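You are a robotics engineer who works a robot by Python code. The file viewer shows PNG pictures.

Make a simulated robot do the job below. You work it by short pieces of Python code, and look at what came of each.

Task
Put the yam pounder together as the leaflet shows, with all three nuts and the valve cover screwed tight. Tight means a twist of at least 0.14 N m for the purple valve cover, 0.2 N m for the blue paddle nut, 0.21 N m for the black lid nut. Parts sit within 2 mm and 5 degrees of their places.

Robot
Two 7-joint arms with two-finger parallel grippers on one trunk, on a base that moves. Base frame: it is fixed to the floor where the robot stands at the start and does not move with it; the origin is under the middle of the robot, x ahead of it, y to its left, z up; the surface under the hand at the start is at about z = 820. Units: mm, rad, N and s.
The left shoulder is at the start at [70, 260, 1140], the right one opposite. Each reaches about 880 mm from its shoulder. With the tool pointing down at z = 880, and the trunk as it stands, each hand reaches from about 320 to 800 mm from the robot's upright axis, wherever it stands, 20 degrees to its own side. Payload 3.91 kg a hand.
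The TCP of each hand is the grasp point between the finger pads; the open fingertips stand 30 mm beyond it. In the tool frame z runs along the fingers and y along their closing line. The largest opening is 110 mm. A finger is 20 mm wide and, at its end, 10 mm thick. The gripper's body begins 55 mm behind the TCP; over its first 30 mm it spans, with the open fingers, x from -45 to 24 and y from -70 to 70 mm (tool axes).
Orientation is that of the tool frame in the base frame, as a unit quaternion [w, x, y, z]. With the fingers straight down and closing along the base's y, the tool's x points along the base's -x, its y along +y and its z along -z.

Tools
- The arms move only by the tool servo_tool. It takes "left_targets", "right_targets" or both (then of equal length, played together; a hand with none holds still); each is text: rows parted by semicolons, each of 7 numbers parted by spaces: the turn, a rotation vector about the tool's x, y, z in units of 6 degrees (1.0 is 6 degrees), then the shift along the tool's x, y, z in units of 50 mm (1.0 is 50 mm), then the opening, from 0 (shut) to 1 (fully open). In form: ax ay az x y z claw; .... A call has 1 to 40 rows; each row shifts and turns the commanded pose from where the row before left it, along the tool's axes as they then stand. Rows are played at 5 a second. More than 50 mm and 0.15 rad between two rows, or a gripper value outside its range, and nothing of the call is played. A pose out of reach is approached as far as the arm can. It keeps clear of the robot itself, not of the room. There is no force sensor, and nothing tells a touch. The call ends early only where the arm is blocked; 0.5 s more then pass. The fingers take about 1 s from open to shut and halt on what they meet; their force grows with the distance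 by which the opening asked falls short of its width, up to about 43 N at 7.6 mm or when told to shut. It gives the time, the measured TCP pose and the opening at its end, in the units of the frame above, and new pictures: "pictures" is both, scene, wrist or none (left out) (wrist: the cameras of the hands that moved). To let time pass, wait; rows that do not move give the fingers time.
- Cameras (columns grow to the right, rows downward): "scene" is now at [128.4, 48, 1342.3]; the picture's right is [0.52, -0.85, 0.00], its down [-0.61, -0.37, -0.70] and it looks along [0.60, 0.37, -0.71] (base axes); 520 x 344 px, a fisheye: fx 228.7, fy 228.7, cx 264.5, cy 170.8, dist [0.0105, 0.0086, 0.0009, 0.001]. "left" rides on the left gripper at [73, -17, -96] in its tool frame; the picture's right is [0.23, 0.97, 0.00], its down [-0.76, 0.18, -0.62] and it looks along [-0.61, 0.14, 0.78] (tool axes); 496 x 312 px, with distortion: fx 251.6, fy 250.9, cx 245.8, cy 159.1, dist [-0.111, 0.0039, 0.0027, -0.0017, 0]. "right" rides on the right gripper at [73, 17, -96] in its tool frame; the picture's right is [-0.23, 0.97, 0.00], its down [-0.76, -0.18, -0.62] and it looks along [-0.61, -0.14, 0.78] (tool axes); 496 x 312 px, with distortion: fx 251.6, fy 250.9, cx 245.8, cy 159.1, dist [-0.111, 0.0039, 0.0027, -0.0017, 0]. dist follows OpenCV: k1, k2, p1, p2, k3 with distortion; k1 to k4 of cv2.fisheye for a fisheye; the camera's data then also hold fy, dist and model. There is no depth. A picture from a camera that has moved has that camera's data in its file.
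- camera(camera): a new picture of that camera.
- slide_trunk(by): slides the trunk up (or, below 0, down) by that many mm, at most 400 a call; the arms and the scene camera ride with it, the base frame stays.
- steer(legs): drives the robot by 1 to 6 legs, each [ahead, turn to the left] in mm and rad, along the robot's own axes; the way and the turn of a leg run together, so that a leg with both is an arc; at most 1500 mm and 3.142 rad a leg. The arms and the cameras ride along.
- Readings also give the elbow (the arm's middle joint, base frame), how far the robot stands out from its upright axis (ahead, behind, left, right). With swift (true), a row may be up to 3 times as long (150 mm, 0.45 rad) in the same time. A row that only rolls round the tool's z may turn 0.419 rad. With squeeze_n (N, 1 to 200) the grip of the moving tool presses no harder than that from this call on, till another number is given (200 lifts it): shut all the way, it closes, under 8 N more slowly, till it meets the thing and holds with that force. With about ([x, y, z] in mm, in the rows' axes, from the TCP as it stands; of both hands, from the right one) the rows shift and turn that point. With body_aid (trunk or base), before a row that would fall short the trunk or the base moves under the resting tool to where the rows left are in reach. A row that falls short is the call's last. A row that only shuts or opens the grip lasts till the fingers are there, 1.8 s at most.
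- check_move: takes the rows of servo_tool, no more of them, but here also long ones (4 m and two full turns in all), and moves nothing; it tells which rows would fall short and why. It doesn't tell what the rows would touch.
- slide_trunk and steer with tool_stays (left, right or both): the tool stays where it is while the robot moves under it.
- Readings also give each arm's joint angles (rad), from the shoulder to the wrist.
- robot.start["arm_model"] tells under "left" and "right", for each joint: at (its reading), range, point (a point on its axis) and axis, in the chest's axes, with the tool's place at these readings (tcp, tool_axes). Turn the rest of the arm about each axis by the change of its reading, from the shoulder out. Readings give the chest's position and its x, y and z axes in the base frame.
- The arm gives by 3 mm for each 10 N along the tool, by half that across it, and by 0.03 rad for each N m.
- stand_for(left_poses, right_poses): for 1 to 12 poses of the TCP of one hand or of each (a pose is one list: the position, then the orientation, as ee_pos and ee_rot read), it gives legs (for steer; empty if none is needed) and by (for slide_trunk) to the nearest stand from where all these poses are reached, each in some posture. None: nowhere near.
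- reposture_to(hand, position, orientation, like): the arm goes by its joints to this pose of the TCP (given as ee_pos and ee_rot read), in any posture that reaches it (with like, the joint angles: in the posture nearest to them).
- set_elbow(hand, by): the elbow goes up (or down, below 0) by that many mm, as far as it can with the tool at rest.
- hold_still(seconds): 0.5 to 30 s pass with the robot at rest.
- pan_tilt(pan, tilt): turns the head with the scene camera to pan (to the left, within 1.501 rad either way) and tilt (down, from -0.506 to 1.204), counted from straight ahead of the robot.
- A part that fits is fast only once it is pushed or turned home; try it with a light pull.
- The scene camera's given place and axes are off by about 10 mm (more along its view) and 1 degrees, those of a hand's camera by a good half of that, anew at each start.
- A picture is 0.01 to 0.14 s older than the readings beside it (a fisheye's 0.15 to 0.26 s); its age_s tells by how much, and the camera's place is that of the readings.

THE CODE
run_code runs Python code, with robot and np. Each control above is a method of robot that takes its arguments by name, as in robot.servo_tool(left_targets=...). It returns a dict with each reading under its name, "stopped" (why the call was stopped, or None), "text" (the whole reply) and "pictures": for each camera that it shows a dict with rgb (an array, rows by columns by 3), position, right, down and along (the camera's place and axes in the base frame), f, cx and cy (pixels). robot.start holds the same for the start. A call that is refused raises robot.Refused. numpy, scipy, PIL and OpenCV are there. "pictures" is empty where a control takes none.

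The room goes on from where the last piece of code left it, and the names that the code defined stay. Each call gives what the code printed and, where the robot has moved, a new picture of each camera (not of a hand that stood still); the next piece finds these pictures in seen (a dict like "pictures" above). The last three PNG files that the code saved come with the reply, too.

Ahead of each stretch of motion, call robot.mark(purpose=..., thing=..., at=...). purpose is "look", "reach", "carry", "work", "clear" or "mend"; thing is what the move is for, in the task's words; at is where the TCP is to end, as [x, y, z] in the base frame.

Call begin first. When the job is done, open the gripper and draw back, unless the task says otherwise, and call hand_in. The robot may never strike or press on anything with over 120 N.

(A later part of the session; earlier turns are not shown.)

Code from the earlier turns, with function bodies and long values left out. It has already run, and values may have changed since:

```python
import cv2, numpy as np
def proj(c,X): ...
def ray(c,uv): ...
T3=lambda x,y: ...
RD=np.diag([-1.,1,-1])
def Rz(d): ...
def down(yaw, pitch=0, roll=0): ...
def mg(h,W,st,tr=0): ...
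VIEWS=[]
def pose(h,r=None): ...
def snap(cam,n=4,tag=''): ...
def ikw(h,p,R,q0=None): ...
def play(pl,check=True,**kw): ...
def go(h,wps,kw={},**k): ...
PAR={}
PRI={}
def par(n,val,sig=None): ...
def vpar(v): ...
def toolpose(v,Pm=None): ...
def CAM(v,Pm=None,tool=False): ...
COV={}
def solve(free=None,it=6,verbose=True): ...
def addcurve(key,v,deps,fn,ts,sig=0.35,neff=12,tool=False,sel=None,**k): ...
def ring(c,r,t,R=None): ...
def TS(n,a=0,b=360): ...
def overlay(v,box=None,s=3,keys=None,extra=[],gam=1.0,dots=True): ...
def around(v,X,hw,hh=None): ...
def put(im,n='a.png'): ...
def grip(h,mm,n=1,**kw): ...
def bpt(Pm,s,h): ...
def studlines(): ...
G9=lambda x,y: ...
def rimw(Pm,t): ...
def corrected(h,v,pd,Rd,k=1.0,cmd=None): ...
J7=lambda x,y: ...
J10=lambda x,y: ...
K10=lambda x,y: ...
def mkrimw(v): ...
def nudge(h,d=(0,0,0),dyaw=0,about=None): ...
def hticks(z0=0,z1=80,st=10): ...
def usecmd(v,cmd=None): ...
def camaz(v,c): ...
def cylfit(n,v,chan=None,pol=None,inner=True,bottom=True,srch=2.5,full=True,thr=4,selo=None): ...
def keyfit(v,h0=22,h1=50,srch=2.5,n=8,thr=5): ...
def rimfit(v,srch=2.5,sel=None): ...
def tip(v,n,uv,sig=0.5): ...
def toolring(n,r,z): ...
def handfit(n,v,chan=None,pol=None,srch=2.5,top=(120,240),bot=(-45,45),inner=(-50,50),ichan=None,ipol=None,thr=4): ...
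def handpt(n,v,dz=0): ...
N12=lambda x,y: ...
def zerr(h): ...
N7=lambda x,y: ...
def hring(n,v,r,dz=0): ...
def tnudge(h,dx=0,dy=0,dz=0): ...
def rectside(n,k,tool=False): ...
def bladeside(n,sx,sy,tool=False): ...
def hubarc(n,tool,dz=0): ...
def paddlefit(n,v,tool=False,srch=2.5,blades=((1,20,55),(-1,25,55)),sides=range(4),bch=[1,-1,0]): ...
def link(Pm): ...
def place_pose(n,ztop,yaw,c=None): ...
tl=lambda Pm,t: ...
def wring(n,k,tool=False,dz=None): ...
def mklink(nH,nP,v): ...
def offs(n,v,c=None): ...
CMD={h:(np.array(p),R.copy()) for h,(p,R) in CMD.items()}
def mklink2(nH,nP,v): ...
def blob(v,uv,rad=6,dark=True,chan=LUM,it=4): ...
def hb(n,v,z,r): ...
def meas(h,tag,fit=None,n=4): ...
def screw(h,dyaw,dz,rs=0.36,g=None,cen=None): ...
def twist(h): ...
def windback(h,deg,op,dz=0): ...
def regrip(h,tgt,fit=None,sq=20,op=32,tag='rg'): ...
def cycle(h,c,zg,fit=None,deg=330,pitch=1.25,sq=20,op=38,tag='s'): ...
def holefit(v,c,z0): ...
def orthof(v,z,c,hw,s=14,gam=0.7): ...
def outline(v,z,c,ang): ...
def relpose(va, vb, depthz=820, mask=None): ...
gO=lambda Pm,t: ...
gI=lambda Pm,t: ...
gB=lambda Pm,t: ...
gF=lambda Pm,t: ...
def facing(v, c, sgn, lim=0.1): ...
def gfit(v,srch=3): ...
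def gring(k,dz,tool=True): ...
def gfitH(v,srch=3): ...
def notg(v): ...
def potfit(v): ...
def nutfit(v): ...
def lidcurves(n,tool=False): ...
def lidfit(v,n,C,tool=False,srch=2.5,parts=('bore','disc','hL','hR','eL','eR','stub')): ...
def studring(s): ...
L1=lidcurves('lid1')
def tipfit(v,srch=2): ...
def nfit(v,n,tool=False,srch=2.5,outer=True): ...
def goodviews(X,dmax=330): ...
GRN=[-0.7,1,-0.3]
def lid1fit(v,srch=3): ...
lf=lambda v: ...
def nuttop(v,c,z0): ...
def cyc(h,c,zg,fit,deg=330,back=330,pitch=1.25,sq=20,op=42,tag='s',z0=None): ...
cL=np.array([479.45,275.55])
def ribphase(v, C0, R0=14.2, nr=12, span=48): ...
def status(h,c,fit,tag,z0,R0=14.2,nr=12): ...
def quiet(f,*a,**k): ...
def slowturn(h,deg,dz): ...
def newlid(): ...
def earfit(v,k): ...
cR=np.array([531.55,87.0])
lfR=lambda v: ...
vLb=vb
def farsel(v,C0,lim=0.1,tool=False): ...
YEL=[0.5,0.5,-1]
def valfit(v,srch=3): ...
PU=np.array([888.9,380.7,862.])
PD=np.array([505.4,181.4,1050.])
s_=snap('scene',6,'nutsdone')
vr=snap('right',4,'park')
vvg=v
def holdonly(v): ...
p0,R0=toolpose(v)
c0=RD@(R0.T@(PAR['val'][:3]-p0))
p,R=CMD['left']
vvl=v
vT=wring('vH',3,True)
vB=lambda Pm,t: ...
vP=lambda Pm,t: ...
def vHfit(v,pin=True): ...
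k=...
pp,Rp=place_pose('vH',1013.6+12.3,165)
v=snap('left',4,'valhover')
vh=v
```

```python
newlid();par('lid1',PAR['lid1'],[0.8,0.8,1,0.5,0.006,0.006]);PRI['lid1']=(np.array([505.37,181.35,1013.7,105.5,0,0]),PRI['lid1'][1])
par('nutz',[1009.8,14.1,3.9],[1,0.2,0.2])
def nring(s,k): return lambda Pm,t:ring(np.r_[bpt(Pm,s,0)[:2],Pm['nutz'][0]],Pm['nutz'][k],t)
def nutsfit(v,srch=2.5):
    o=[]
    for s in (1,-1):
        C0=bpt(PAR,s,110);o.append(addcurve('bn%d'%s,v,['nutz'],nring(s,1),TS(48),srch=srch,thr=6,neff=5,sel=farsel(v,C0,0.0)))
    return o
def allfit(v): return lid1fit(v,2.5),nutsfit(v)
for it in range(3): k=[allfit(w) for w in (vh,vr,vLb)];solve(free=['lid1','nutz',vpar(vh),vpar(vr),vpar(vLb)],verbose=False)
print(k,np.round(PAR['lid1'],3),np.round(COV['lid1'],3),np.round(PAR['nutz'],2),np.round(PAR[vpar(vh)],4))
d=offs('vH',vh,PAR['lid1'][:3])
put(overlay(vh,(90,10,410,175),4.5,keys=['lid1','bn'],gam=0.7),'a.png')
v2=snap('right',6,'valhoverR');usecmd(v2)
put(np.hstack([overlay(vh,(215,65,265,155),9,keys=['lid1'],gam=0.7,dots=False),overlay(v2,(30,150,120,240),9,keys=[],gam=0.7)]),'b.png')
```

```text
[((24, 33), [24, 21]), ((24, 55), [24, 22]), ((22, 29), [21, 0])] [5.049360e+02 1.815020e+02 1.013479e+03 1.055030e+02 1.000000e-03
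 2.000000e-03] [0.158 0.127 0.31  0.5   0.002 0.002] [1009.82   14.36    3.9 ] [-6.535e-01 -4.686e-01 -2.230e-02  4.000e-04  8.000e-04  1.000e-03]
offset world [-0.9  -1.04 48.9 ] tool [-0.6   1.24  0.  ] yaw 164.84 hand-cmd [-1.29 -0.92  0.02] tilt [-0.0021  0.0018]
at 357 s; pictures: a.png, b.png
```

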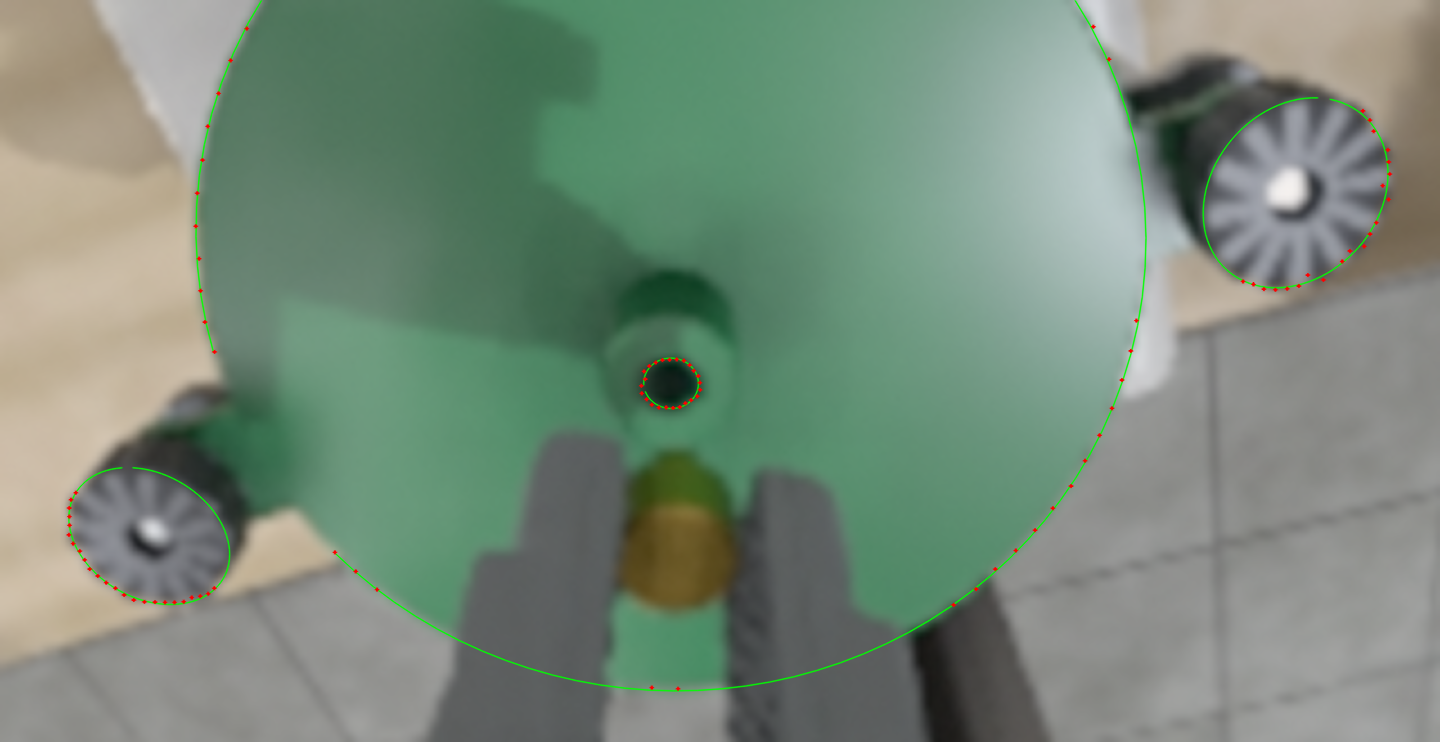

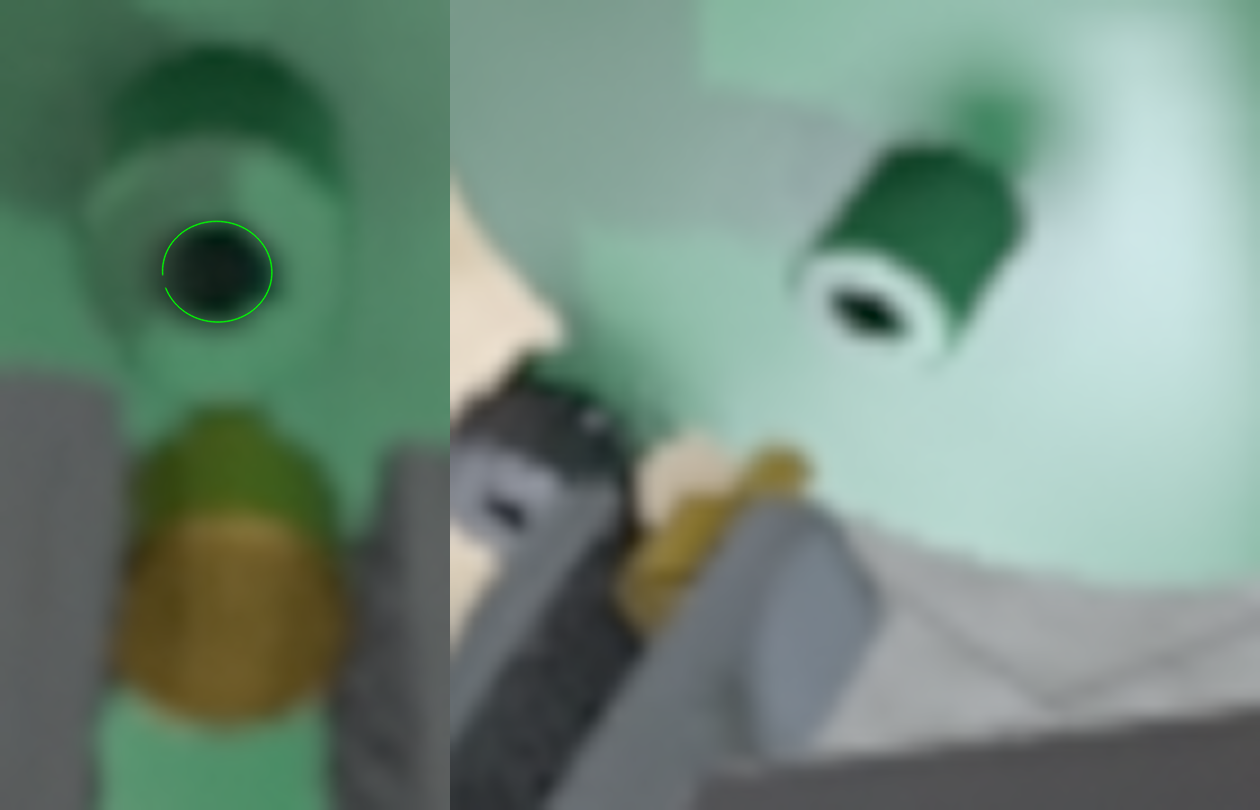

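```python
p,R=CMD['left']
go('left',[(np.r_[p[:2]+[0.9,1.0],1060],R,0)],step=12)
v=meas('left','val2',fit=lambda v:(addcurve('lid1disc',v,['lid1','lidd'],L1['disc'],[t for t in TS(90) if abs(np.sin(t))>0.25],srch=2.5,chan=GRN,thr=3,neff=12,sig=0.45),nutsfit(v)));d=offs('vH',v,PAR['lid1'][:3])
v2=snap('right',6,'val2R');usecmd(v2)
put(np.hstack([overlay(v,(215,75,265,155),10,keys=[],gam=0.7,dots=False,extra=[L1['bore'](PAR,TS(40))]),overlay(v2,(50,160,105,215),14.545454,keys=[],gam=0.7)[:800]]),'b.png')
```

```text
NOTE ["left joints allow a turn about the tool's z of: [2.967, -3.142]"]
t 358.2 left cmd [ 506.2  182.2 1060. ] yaw 165.0 err [-0.2 -0.5  0.4] [ 0.0022  0.0017 -0.007 ] w 15.0 q [2.168, 0.012, -1.84, 1.993, -1.084, 0.443, -0.07]
  meas val2 (36, [22, 21]) [ 506.34  181.62 1059.57] -cmd [ 0.16 -0.57 -0.43] rot [ 0.0019  0.0024 -0.0037]
offset world [ 1.44  0.31 26.46] tool [ 1.31 -0.68 -0.  ] yaw 164.79 hand-cmd [ 0.16 -0.57 -0.43] tilt [-0.0024  0.0019]
at 358 s; pictures: scene, left, b.png
```

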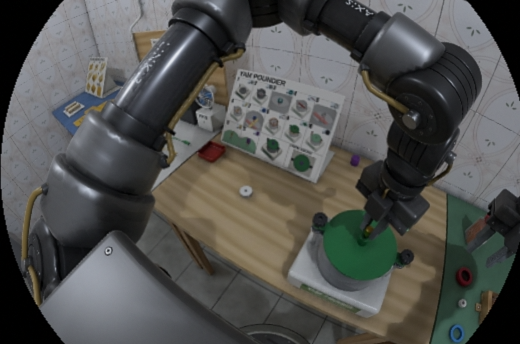

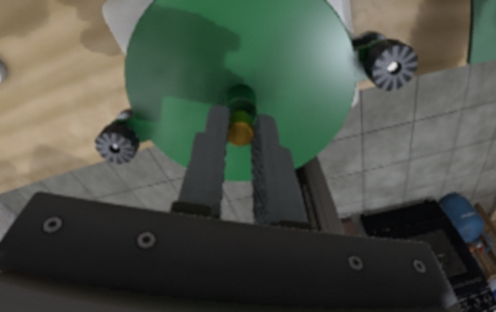

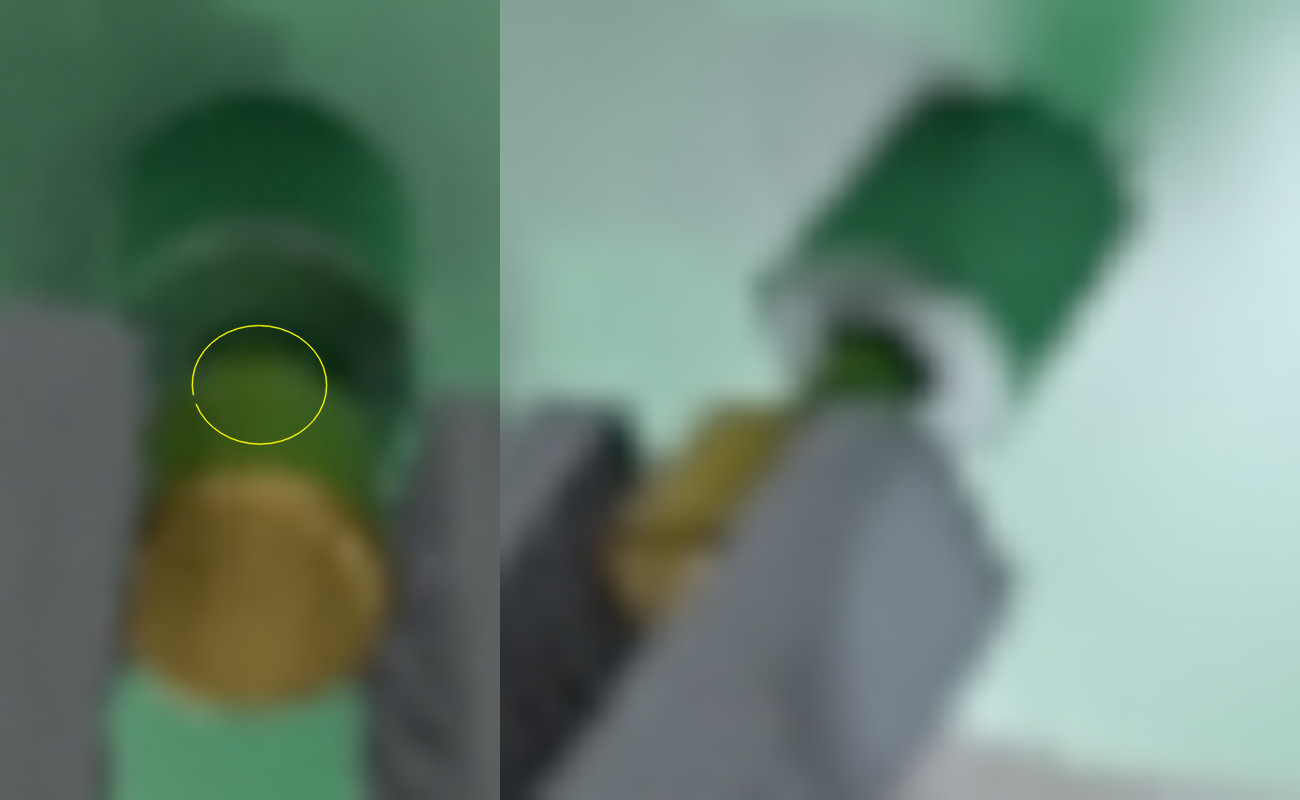

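```python
for it in range(2): k=(addcurve('lid1disc',v2,['lid1','lidd'],L1['disc'],[t for t in TS(90) if abs(np.sin(t))>0.25],srch=2.5,chan=GRN,thr=3,neff=12,sig=0.45),);solve(free=[vpar(v2)],verbose=False)
print(PAR[vpar(v2)],PAR[vpar(vr)],toolpose(v2)[0],toolpose(vr)[0])
def valw(vv_,dx=(0,0,0)):
    p,R=toolpose(vv_);return [f(PAR,TS(40))@R.T+p+dx for f in (vT,vB,vP)]
v2['bp']=vr['bp'];PAR[vpar(v2)][:]=PAR[vpar(vr)]
vq=[w for w in VIEWS if w['tag']=='valhoverR'][0];vq['bp']=vr['bp'];PAR[vpar(vq)][:]=PAR[vpar(vr)]
put(np.hstack([overlay(vq,(45,165,100,225),13,keys=[],gam=0.7,extra=valw(vh)+[L1['bore'](PAR,TS(40))]),overlay(v2,(45,165,100,225),13,keys=[],gam=0.7,extra=valw(v)+[L1['bore'](PAR,TS(40))])]),'b.png')
put(overlay(v,(80,10,430,190),4.2,keys=['lid1','bn'],gam=0.7,extra=[L1['stub'](PAR,TS(40)),ring(PAR['lid1'][:3]-[0,0,22],11,TS(40))]),'a.png')
```

```text
[-5.22404666e-02  6.18324725e-01  1.50978759e-01  1.27665641e-04
 -7.08764333e-04 -2.15843509e-04] [-0.01431155 -0.00495922 -0.31927508  0.0004639  -0.00091894 -0.00058704] [ 574.49932361  -30.67806089 1109.59268718] [ 574.49330363  -31.17810098 1109.1872445 ]
at 358 s; pictures: b.png, a.png
```

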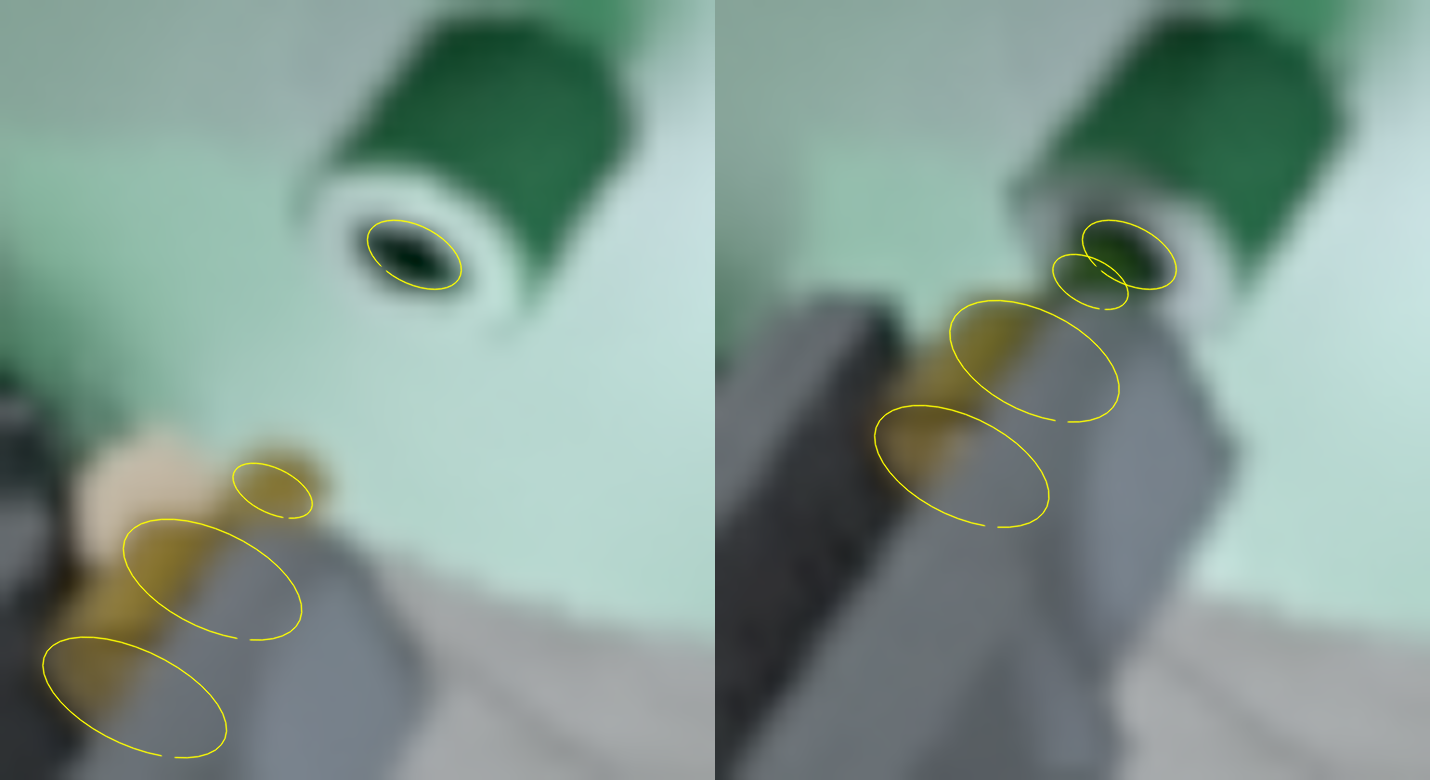

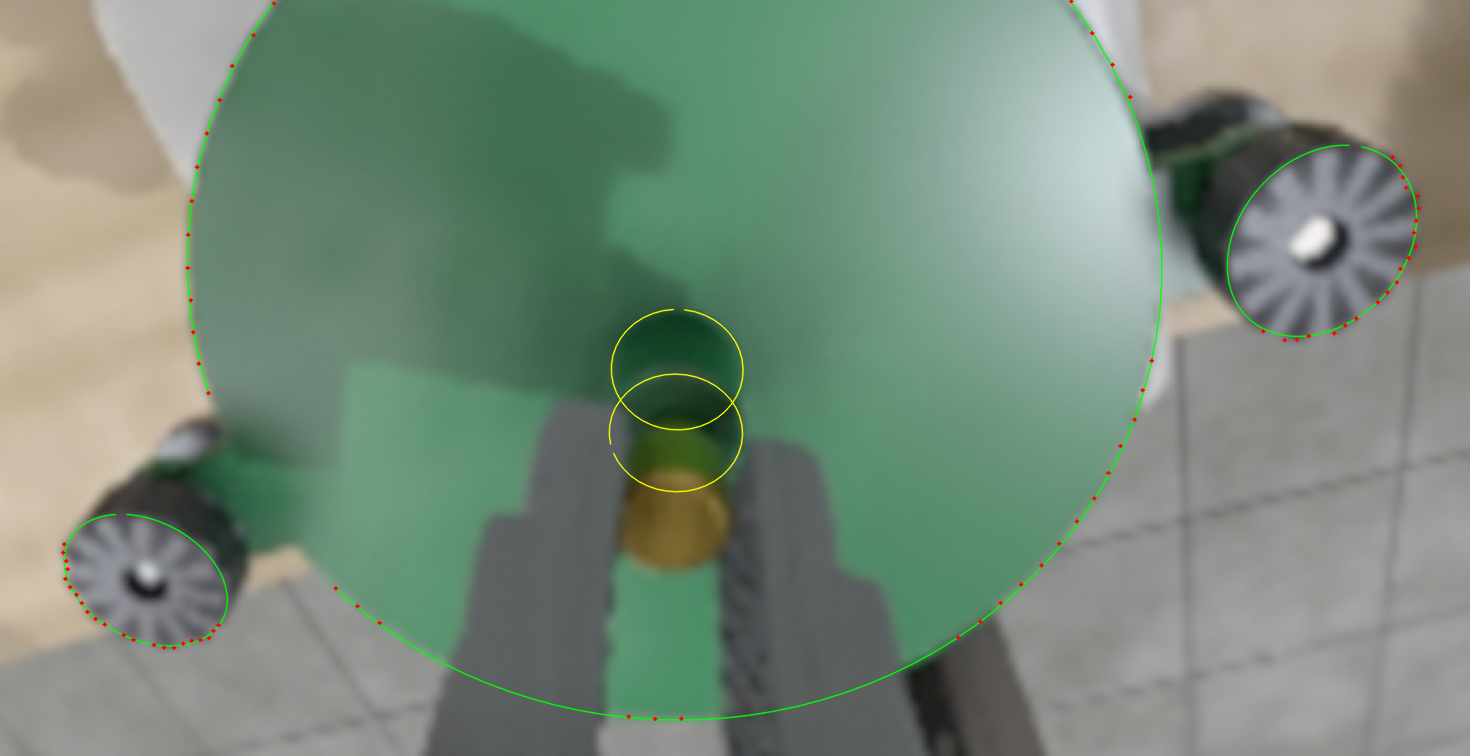

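```python
p,R=CMD['left'];c=p[:2]+[-1.15,-0.25]
play({'left':[(np.r_[c,z],R,0) for z in (1059.5,1058,1056,1053.5)]},check=False)
lfv=lambda v:(addcurve('lid1disc',v,['lid1','lidd'],L1['disc'],[t for t in TS(90) if abs(np.sin(t))>0.25],srch=2.5,chan=GRN,thr=3,neff=12,sig=0.45),nutsfit(v))
v=meas('left','val3',fit=lfv);d=offs('vH',v,PAR['lid1'][:3])
v2=snap('right',6,'val3R');usecmd(v2);v2['bp']=vr['bp'];PAR[vpar(v2)][:]=PAR[vpar(vr)]
put(np.hstack([overlay(v,(215,85,265,155),11,keys=[],gam=0.7,dots=False,extra=[L1['bore'](PAR,TS(40))]),overlay(v2,(50,160,105,215),14,keys=[],gam=0.7,extra=valw(v)[:2])]),'b.png')
```

```text
NOTE ["left joints allow a turn about the tool's z of: [2.967, -2.967]"]
t 359.3 left cmd [ 505.   181.9 1053.5] yaw 165.0 err [-0.   0.3  1.1] [ 0.0025  0.0037 -0.005 ] w 15.0 q [2.155, 0.01, -1.843, 2.002, -1.082, 0.426, -0.063]
  meas val3 (36, [20, 20]) [ 504.92  181.72 1053.41] -cmd [-0.11 -0.23 -0.09] rot [ 0.0014  0.0044 -0.0032]
offset world [-2.000e-02  3.900e-01  2.029e+01] tool [-0.12 -0.37  0.  ] yaw 164.81 hand-cmd [-0.11 -0.23 -0.09] tilt [-0.0044  0.0014]
at 359 s; pictures: scene, left, b.png
```

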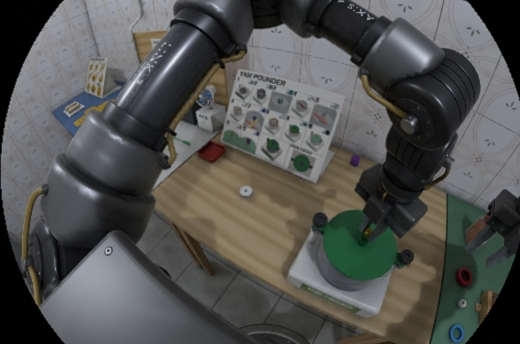

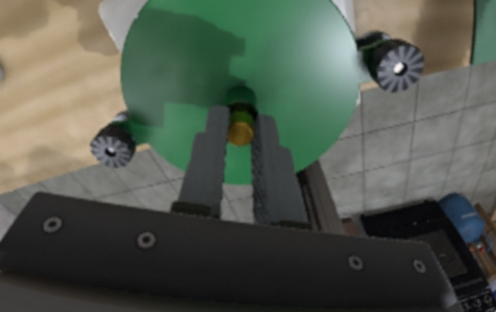

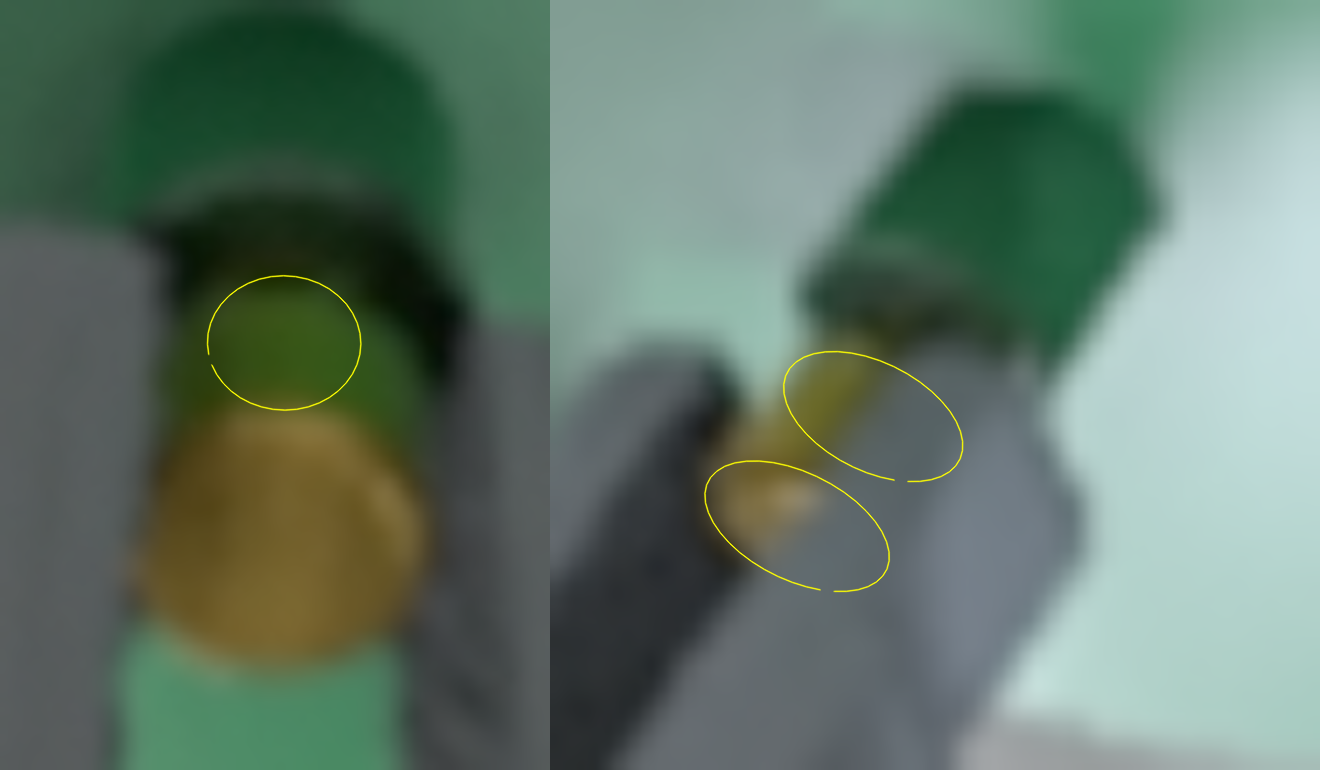

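```python
p,R=CMD['left'];c=p[:2]+[0,-0.2]
play({'left':[(np.r_[c,z],R,0) for z in (1051,1048,1045.5,1044)]},check=False)
v=meas('left','val4',fit=lfv);d=offs('vH',v,PAR['lid1'][:3])
v2=snap('right',6,'val4R');usecmd(v2);v2['bp']=vr['bp'];PAR[vpar(v2)][:]=PAR[vpar(vr)]
W=[f(PAR,TS(40)) for f in (vT,)]
put(np.hstack([overlay(w,(215,95,265,155),7,keys=[],gam=0.7,dots=False) for w in (vvl,vh,[w for w in VIEWS if w['tag']=='val3'][0],v)]),'a.png')
put(overlay(v2,(50,160,105,215),14,keys=[],gam=0.7,extra=valw(v)[:2]),'b.png')
```

```text
NOTE ["left joints allow a turn about the tool's z of: [2.967, -2.967]"]
t 360.3 left cmd [ 505.   181.7 1044. ] yaw 165.0 err [-1.2 -0.3  3. ] [ 0.0037 -0.0025 -0.003 ] w 15.0 q [2.142, 0.005, -1.848, 2.005, -1.082, 0.405, -0.056]
  meas val4 (36, [21, 21]) [ 504.49  181.1  1046.6 ] -cmd [-0.54 -0.65  2.6 ] rot [ 0.0031 -0.0021 -0.003 ]
offset world [-0.32 -0.2  13.49] tool [-0.26  0.27 -0.  ] yaw 164.83 hand-cmd [-0.54 -0.65  2.6 ] tilt [0.0021 0.0031]
at 360 s; pictures: scene, left, a.png, b.png
```

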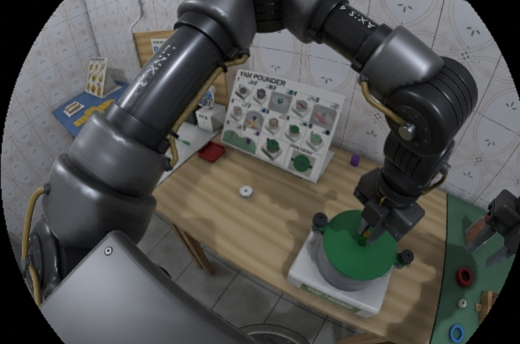

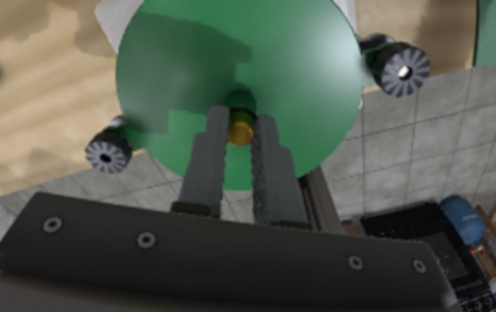

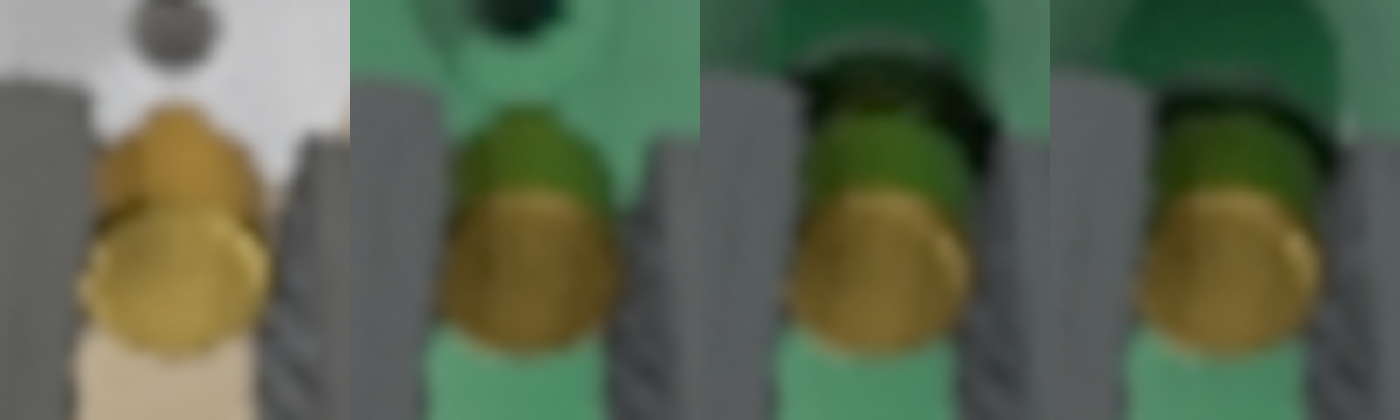

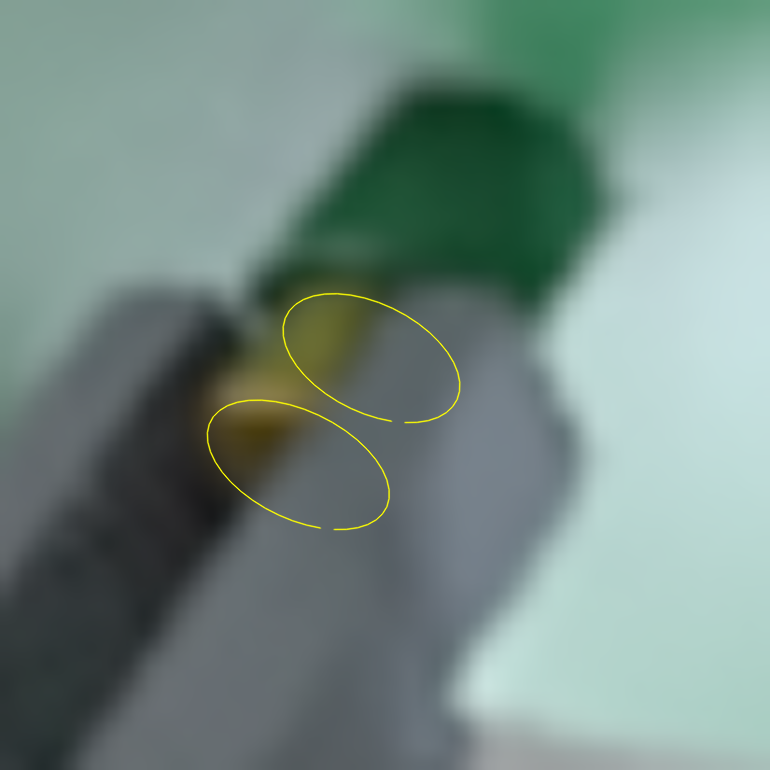

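```python
robot.mark(purpose='clear',thing='brass valve',at=[505,181,1090])
p,R=CMD['left']
play({'left':[(p+[0,0,2.4],R,0),(p+[0,0,2.4],R,36/110)]},check=False)
v=meas('left','val5',fit=lfv);vv5=v
par('val1',[504.94,181.5,1026,7.4],[0.4,0.4,3,0.1])
for it in range(3): k=addcurve('val1',v,['val1'],wring('val1',3),TS(36),srch=2.5,chan=[1,-0.5,-0.5],thr=4,neff=8,usemask=False);solve(free=['val1'],verbose=False)
print(k,np.round(PAR['val1'],2))
v2=snap('right',6,'val5R');usecmd(v2);v2['bp']=vr['bp'];PAR[vpar(v2)][:]=PAR[vpar(vr)]
put(np.hstack([overlay(v,(215,85,265,155),11,keys=['val1'],gam=0.7,dots=False),overlay(v2,(50,160,105,215),14,keys=[],gam=0.7)]),'b.png')
def vplane(w,a,b):
    c=CAM(w);r=ray(c,np.array([a,b]));n=np.cross(r[0],r[1]);n/=np.linalg.norm(n);print(' nz',round(n[2],3));return n[:2],n[:2]@c['position'][:2]
wR=[w for w in VIEWS if w['tag']=='Rb'][0]
A1=vplane(vr,T3(688,470),T3(676,630));A2=vplane(wR,T3(968,352),T3(1080,575));A3=vplane(vh,T3(885,470),T3(950,690))
for a,b in((A1,A2),(A1,A3),(A2,A3)):
    X=np.linalg.solve(np.array([a[0],b[0]]),[a[1],b[1]]);print(X,Rz(-np.degrees(0.242))[:2,:2]@(X-[121.6,80.4]))
for tr in (60,0,120):
  for f,th in ((110,0),(125,0),(140,0),(155,0),(110,-0.1),(125,-0.1),(140,0.08),(155,0.08)):
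    st=(121.6+f*np.cos(0.242),80.4+f*np.sin(0.242),np.degrees(0.242+th));print(tr,f,th,[round(mg('left',W,st,tr),2) for W in (PU,PU+[0,0,50],PD-[0,0,15],PD+[0,0,40])])
```

```text
NOTE ["left joints allow a turn about the tool's z of: [2.967, -2.967]"]
t 361.0 left cmd [ 505.   181.7 1046.4] yaw 165.0 err [-0.9 -0.6  0.4] [ 0.0037 -0.0025 -0.003 ] w 35.9 q [2.143, 0.007, -1.847, 2.011, -1.082, 0.403, -0.054]
  meas val5 (37, [21, 21]) [ 503.73  181.58 1046.5 ] -cmd [-1.3  -0.16  0.1 ] rot [ 0.0035 -0.002  -0.0027]
36 [ 505.27  181.26 1027.66    7.64]
 nz 0.007
 nz 0.005
 nz 0.028
[-37.10421485 182.96643977] [-129.50015699  137.61036195]
[271.88797321  77.44674933] [145.20094469 -38.88292994]
[322.4807776   93.45241017] [198.1551803  -35.46796781]
60 110 0 [-0.82, -0.53, 0.19, 0.22]
60 125 0 [-0.33, -0.12, 0.16, 0.19]
60 140 0 [0.09, 0.22, 0.13, 0.16]
60 155 0 [0.22, 0.29, 0.09, 0.13]
60 110 -0.1 [-0.03, 0.1, 0.11, 0.14]
60 125 -0.1 [0.28, 0.3, 0.09, 0.11]
60 140 0.08 [-0.51, -0.23, 0.19, 0.22]
60 155 0.08 [-0.17, 0.01, 0.15, 0.18]
0 110 0 [-0.54, -0.55, 0.23, 0.24]
0 125 0 [-0.12, -0.15, 0.2, 0.2]
0 140 0 [0.22, 0.18, 0.16, 0.17]
0 155 0 [0.28, 0.26, 0.13, 0.14]
0 110 -0.1 [0.09, 0.04, 0.15, 0.16]
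0 125 -0.1 [0.3, 0.26, 0.12, 0.13]
0 140 0.08 [-0.23, -0.23, 0.22, 0.23]
0 155 0.08 [0.01, 0.0, 0.19, 0.2]
120 110 0 [-1.13, -0.88, 0.17, 0.18]
120 125 0 [-0.55, -0.37, 0.14, 0.16]
120 140 0 [-0.05, 0.07, 0.11, 0.13]
120 155 0 [0.15, 0.21, 0.07, 0.08]
120 110 -0.1 [-0.18, -0.06, 0.11, 0.11]
120 125 -0.1 [0.24, 0.27, 0.08, 0.08]
120 140 0.08 [-0.81, -0.57, 0.15, 0.18]
120 155 0.08 [-0.36, -0.21, 0.12, 0.15]
at 361 s; pictures: scene, left, b.png
```

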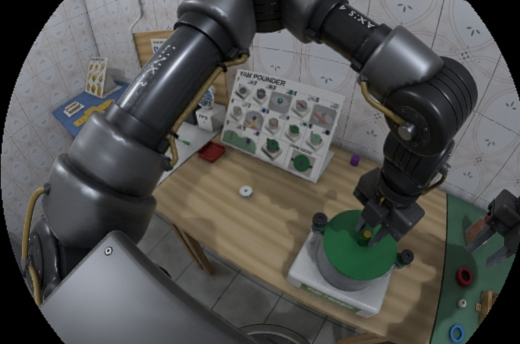

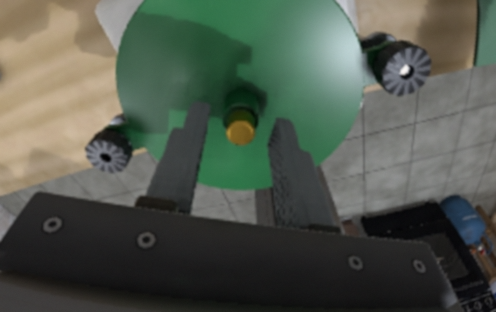

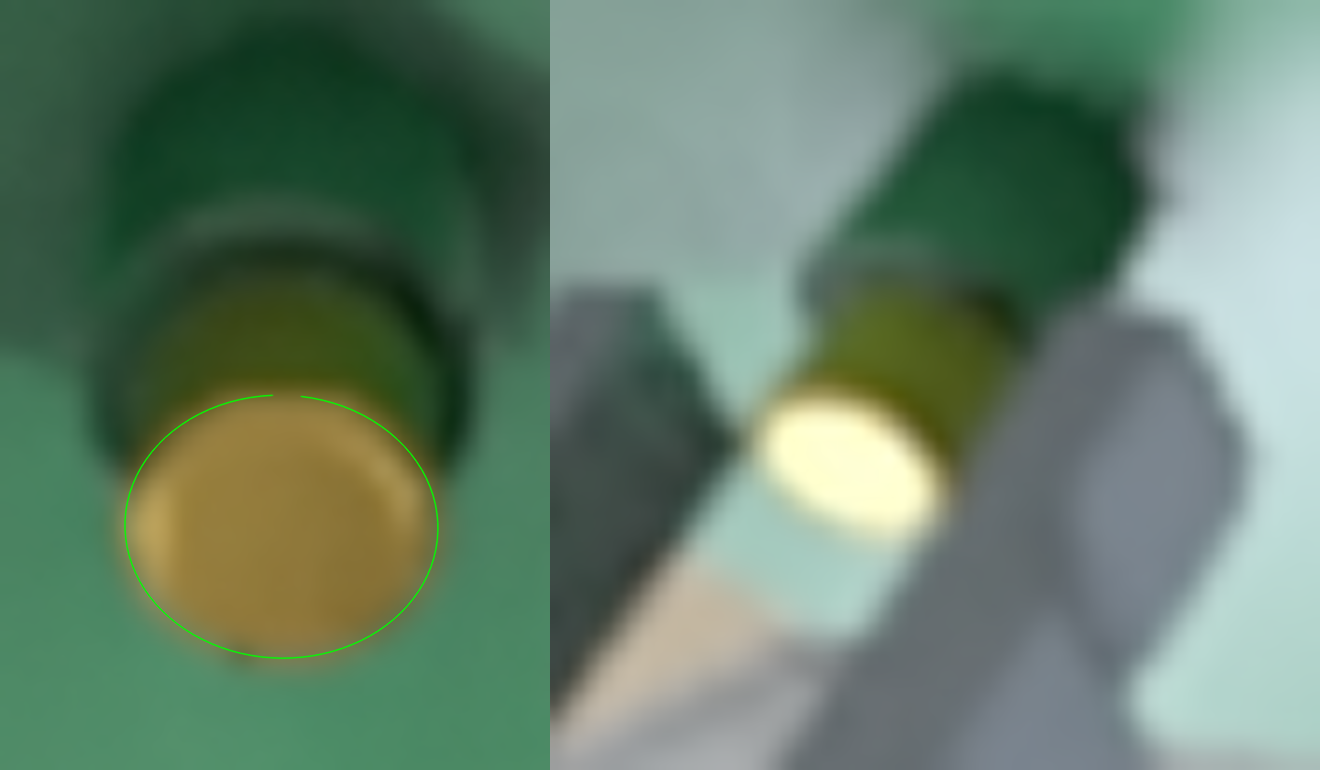

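```python
PX=np.array([888.9,380.7,835.])
gv=goodviews(PX,620);print(gv)
ids=[i for i,t,d in gv]
ws=[VIEWS[i] for i in sorted(ids,key=lambda i:np.linalg.norm(CAM(VIEWS[i])['position']-PX))[:10]]
print([(w['id'],w['tag']) for w in ws])
put(np.vstack([np.hstack([overlay(w,around(w,PX,25),6,keys=[],gam=0.7) for w in ws[k:k+5]]) for k in (0,5)]),'a.png')
for pitch in (25,30,35,40,45,50):
    for az in (20,30):
        print(pitch,az,[ (ikw('left',[888.9,380.7,856],down(az,pitch)@Rz(r))[1:],ikw('left',[505,181.5,1045],down(az-45,pitch)@Rz(r))[1:]) for r in (0,)],ikw('left',[888.9,380.7,856],down(az,pitch))[0])
```

```text
[(6, 'leaf1', 586), (7, 'leaf2', 571), (61, 'turnedback', 468)]
[(61, 'turnedback'), (7, 'leaf2'), (6, 'leaf1')]
Traceback (most recent call last):
  File "code172", line 6, in <module>
    put(np.vstack([np.hstack([overlay(w,around(w,PX,25),6,keys=[],gam=0.7) for w in ws[k:k+5]]) for k in (0,5)]),'a.png')
                   ~~~~~~~~~^^^^^^^^^^^^^^^^^^^^^^^^^^^^^^^^^^^^^^^^^^^^^^^^^^^^^^^^^^^^^^^^^^^
ValueError: need at least one array to concatenate
at 361 s; pictures: none, as the robot has not moved
```

```python
cand=[]
for w in VIEWS:
    if w['cam']=='scene': continue
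    uv=proj(CAM(w),PX);H,W=w['rgb'].shape[:2]
    if 10<uv[0]<W-10 and 10<uv[1]<H-10:
        c=w['rgbf'][int(uv[1])-2:int(uv[1])+3,int(uv[0])-2:int(uv[0])+3].mean((0,1))
        if c[2]>c[1]+15 and c[0]>c[1]+8: cand.append((w['id'],w['tag'],int(np.linalg.norm(CAM(w)['position']-PX)),np.round(CAM(w)['position']).astype(int).tolist()))
print(cand)
for pitch in (25,30,35,40,45,50):
    for az in (20,30):
        q,e,m=ikw('left',[888.9,380.7,856],down(az,pitch));q2,e2,m2=ikw('left',[505,181.5,1045],down(az-45,pitch));print(pitch,az,e,m,q,e2,m2,q2)
```

```text
[(5, 'stand1', 747, [683, -157, 1313]), (7, 'leaf2', 571, [439, 545, 1148]), (13, 'base', 643, [630, -120, 1145]), (16, 'pothover', 642, [631, -120, 1144]), (19, 'pot2', 642, [631, -120, 1143]), (22, 'pot3', 641, [631, -120, 1143]), (24, 'pot4', 641, [631, -119, 1143]), (26, 'pot5', 642, [631, -120, 1143]), (58, 'yelpre', 331, [845, 107, 1017]), (61, 'turnedback', 468, [775, 60, 1157]), (68, 'bluhover', 561, [432, 203, 1108]), (69, 'blu2', 554, [433, 202, 1096]), (70, 'blu3', 552, [433, 202, 1092]), (71, 'blu_on', 553, [433, 203, 1093]), (73, 'blu4', 552, [433, 202, 1092]), (77, 'blu7', 549, [434, 204, 1089]), (78, 'blu8', 550, [434, 205, 1091]), (80, 'blu10o', 550, [434, 205, 1089]), (81, 'blu10c', 550, [434, 206, 1091]), (83, 'blu20o', 550, [434, 207, 1091]), (84, 'blu20c', 549, [434, 206, 1089]), (86, 'blu21o', 549, [435, 205, 1089]), (87, 'blu21c', 550, [434, 206, 1090]), (114, 'blkLhover', 593, [407, 297, 1170]), (115, 'blkL2', 574, [408, 298, 1137])]
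25 20 0.6828 0.0 [ 1.45 -0.28 -2.57  0.07 -0.1   0.97 -2.86] 0.0 0.18 [ 2.2   0.07 -1.9   2.33 -0.95 -0.16  3.14]
25 30 0.8356 0.0 [ 1.46 -0.31 -2.57  0.06  0.04  1.03 -2.5 ] 0.0 0.19 [ 2.24  0.   -1.91  2.33 -0.98 -0.15 -2.92]
30 20 0.5915 0.0 [ 1.48 -0.24 -2.57  0.26 -0.22  0.72 -2.96] 0.0 0.13 [ 2.22  0.06 -1.93  2.39 -0.91 -0.29 -3.1 ]
30 30 0.0471 0.03 [ 1.28 -0.25 -0.42  0.06 -0.   -0.92  0.71] 0.0 0.13 [ 2.26 -0.03 -1.94  2.38 -0.97 -0.27 -2.85]
35 20 0.0 0.26 [ 1.14 -0.14 -0.51  0.39 -0.15 -0.95  0.72] 0.0 0.08 [ 2.3   0.01 -2.05  2.43 -0.79 -0.44 -3.07]
35 30 0.0118 0.2 [ 1.19 -0.2  -0.56  0.26 -0.04 -0.95  0.83] 0.0 0.08 [ 2.33 -0.09 -2.02  2.43 -0.9  -0.41 -2.77]
40 20 0.0 0.34 [ 1.11 -0.06 -0.75  0.53 -0.3  -0.91  1.03] 0.0 0.04 [ 2.44 -0.11 -2.26  2.47 -0.51 -0.6  -3.07]
40 30 0.0 0.25 [ 1.14 -0.15 -0.74  0.39 -0.11 -0.95  1.02] 0.0 0.04 [ 2.46 -0.21 -2.18  2.47 -0.71 -0.56 -2.71]
45 20 0.0 0.41 [ 1.14  0.   -1.03  0.61 -0.4  -0.83  1.36] 0.0 0.0 [ 2.5  -0.22 -2.4   2.51 -0.32 -0.77 -3.08]
45 30 0.0 0.31 [ 1.12 -0.09 -0.92  0.52 -0.18 -0.95  1.23] 0.0 0.0 [ 2.52 -0.32 -2.25  2.51 -0.66 -0.71 -2.62]
50 20 0.0 0.45 [ 1.14  0.05 -1.19  0.7  -0.34 -0.81  1.47] 0.0329 0.0 [ 2.49 -0.26 -2.44  2.51 -0.3  -0.93 -3.06]
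50 30 0.0 0.36 [ 1.12 -0.04 -1.1   0.59 -0.19 -0.94  1.4 ] 0.0373 0.0 [ 2.44 -0.37 -2.19  2.51 -0.93 -0.83 -2.38]
at 361 s; pictures: none, as the robot has not moved
```

```python
ws=[VIEWS[i] for i in (58,61,7,114,77,13)]
ex=[ring(np.array([888.9,380.7,z]),14.5,TS(40)) for z in (820.4,847)]
put(np.vstack([np.hstack([overlay(w,around(w,PX,25),10,keys=[],gam=0.7,extra=ex) for w in ws[k:k+3]]) for k in (0,3)]),'a.png')
put(overlay(VIEWS[58],s=3,keys=[],gam=0.7),'b.png');put(overlay(VIEWS[61],s=3,keys=[],gam=0.7),'c.png')
```

```text
at 361 s; pictures: a.png, b.png, c.png
```

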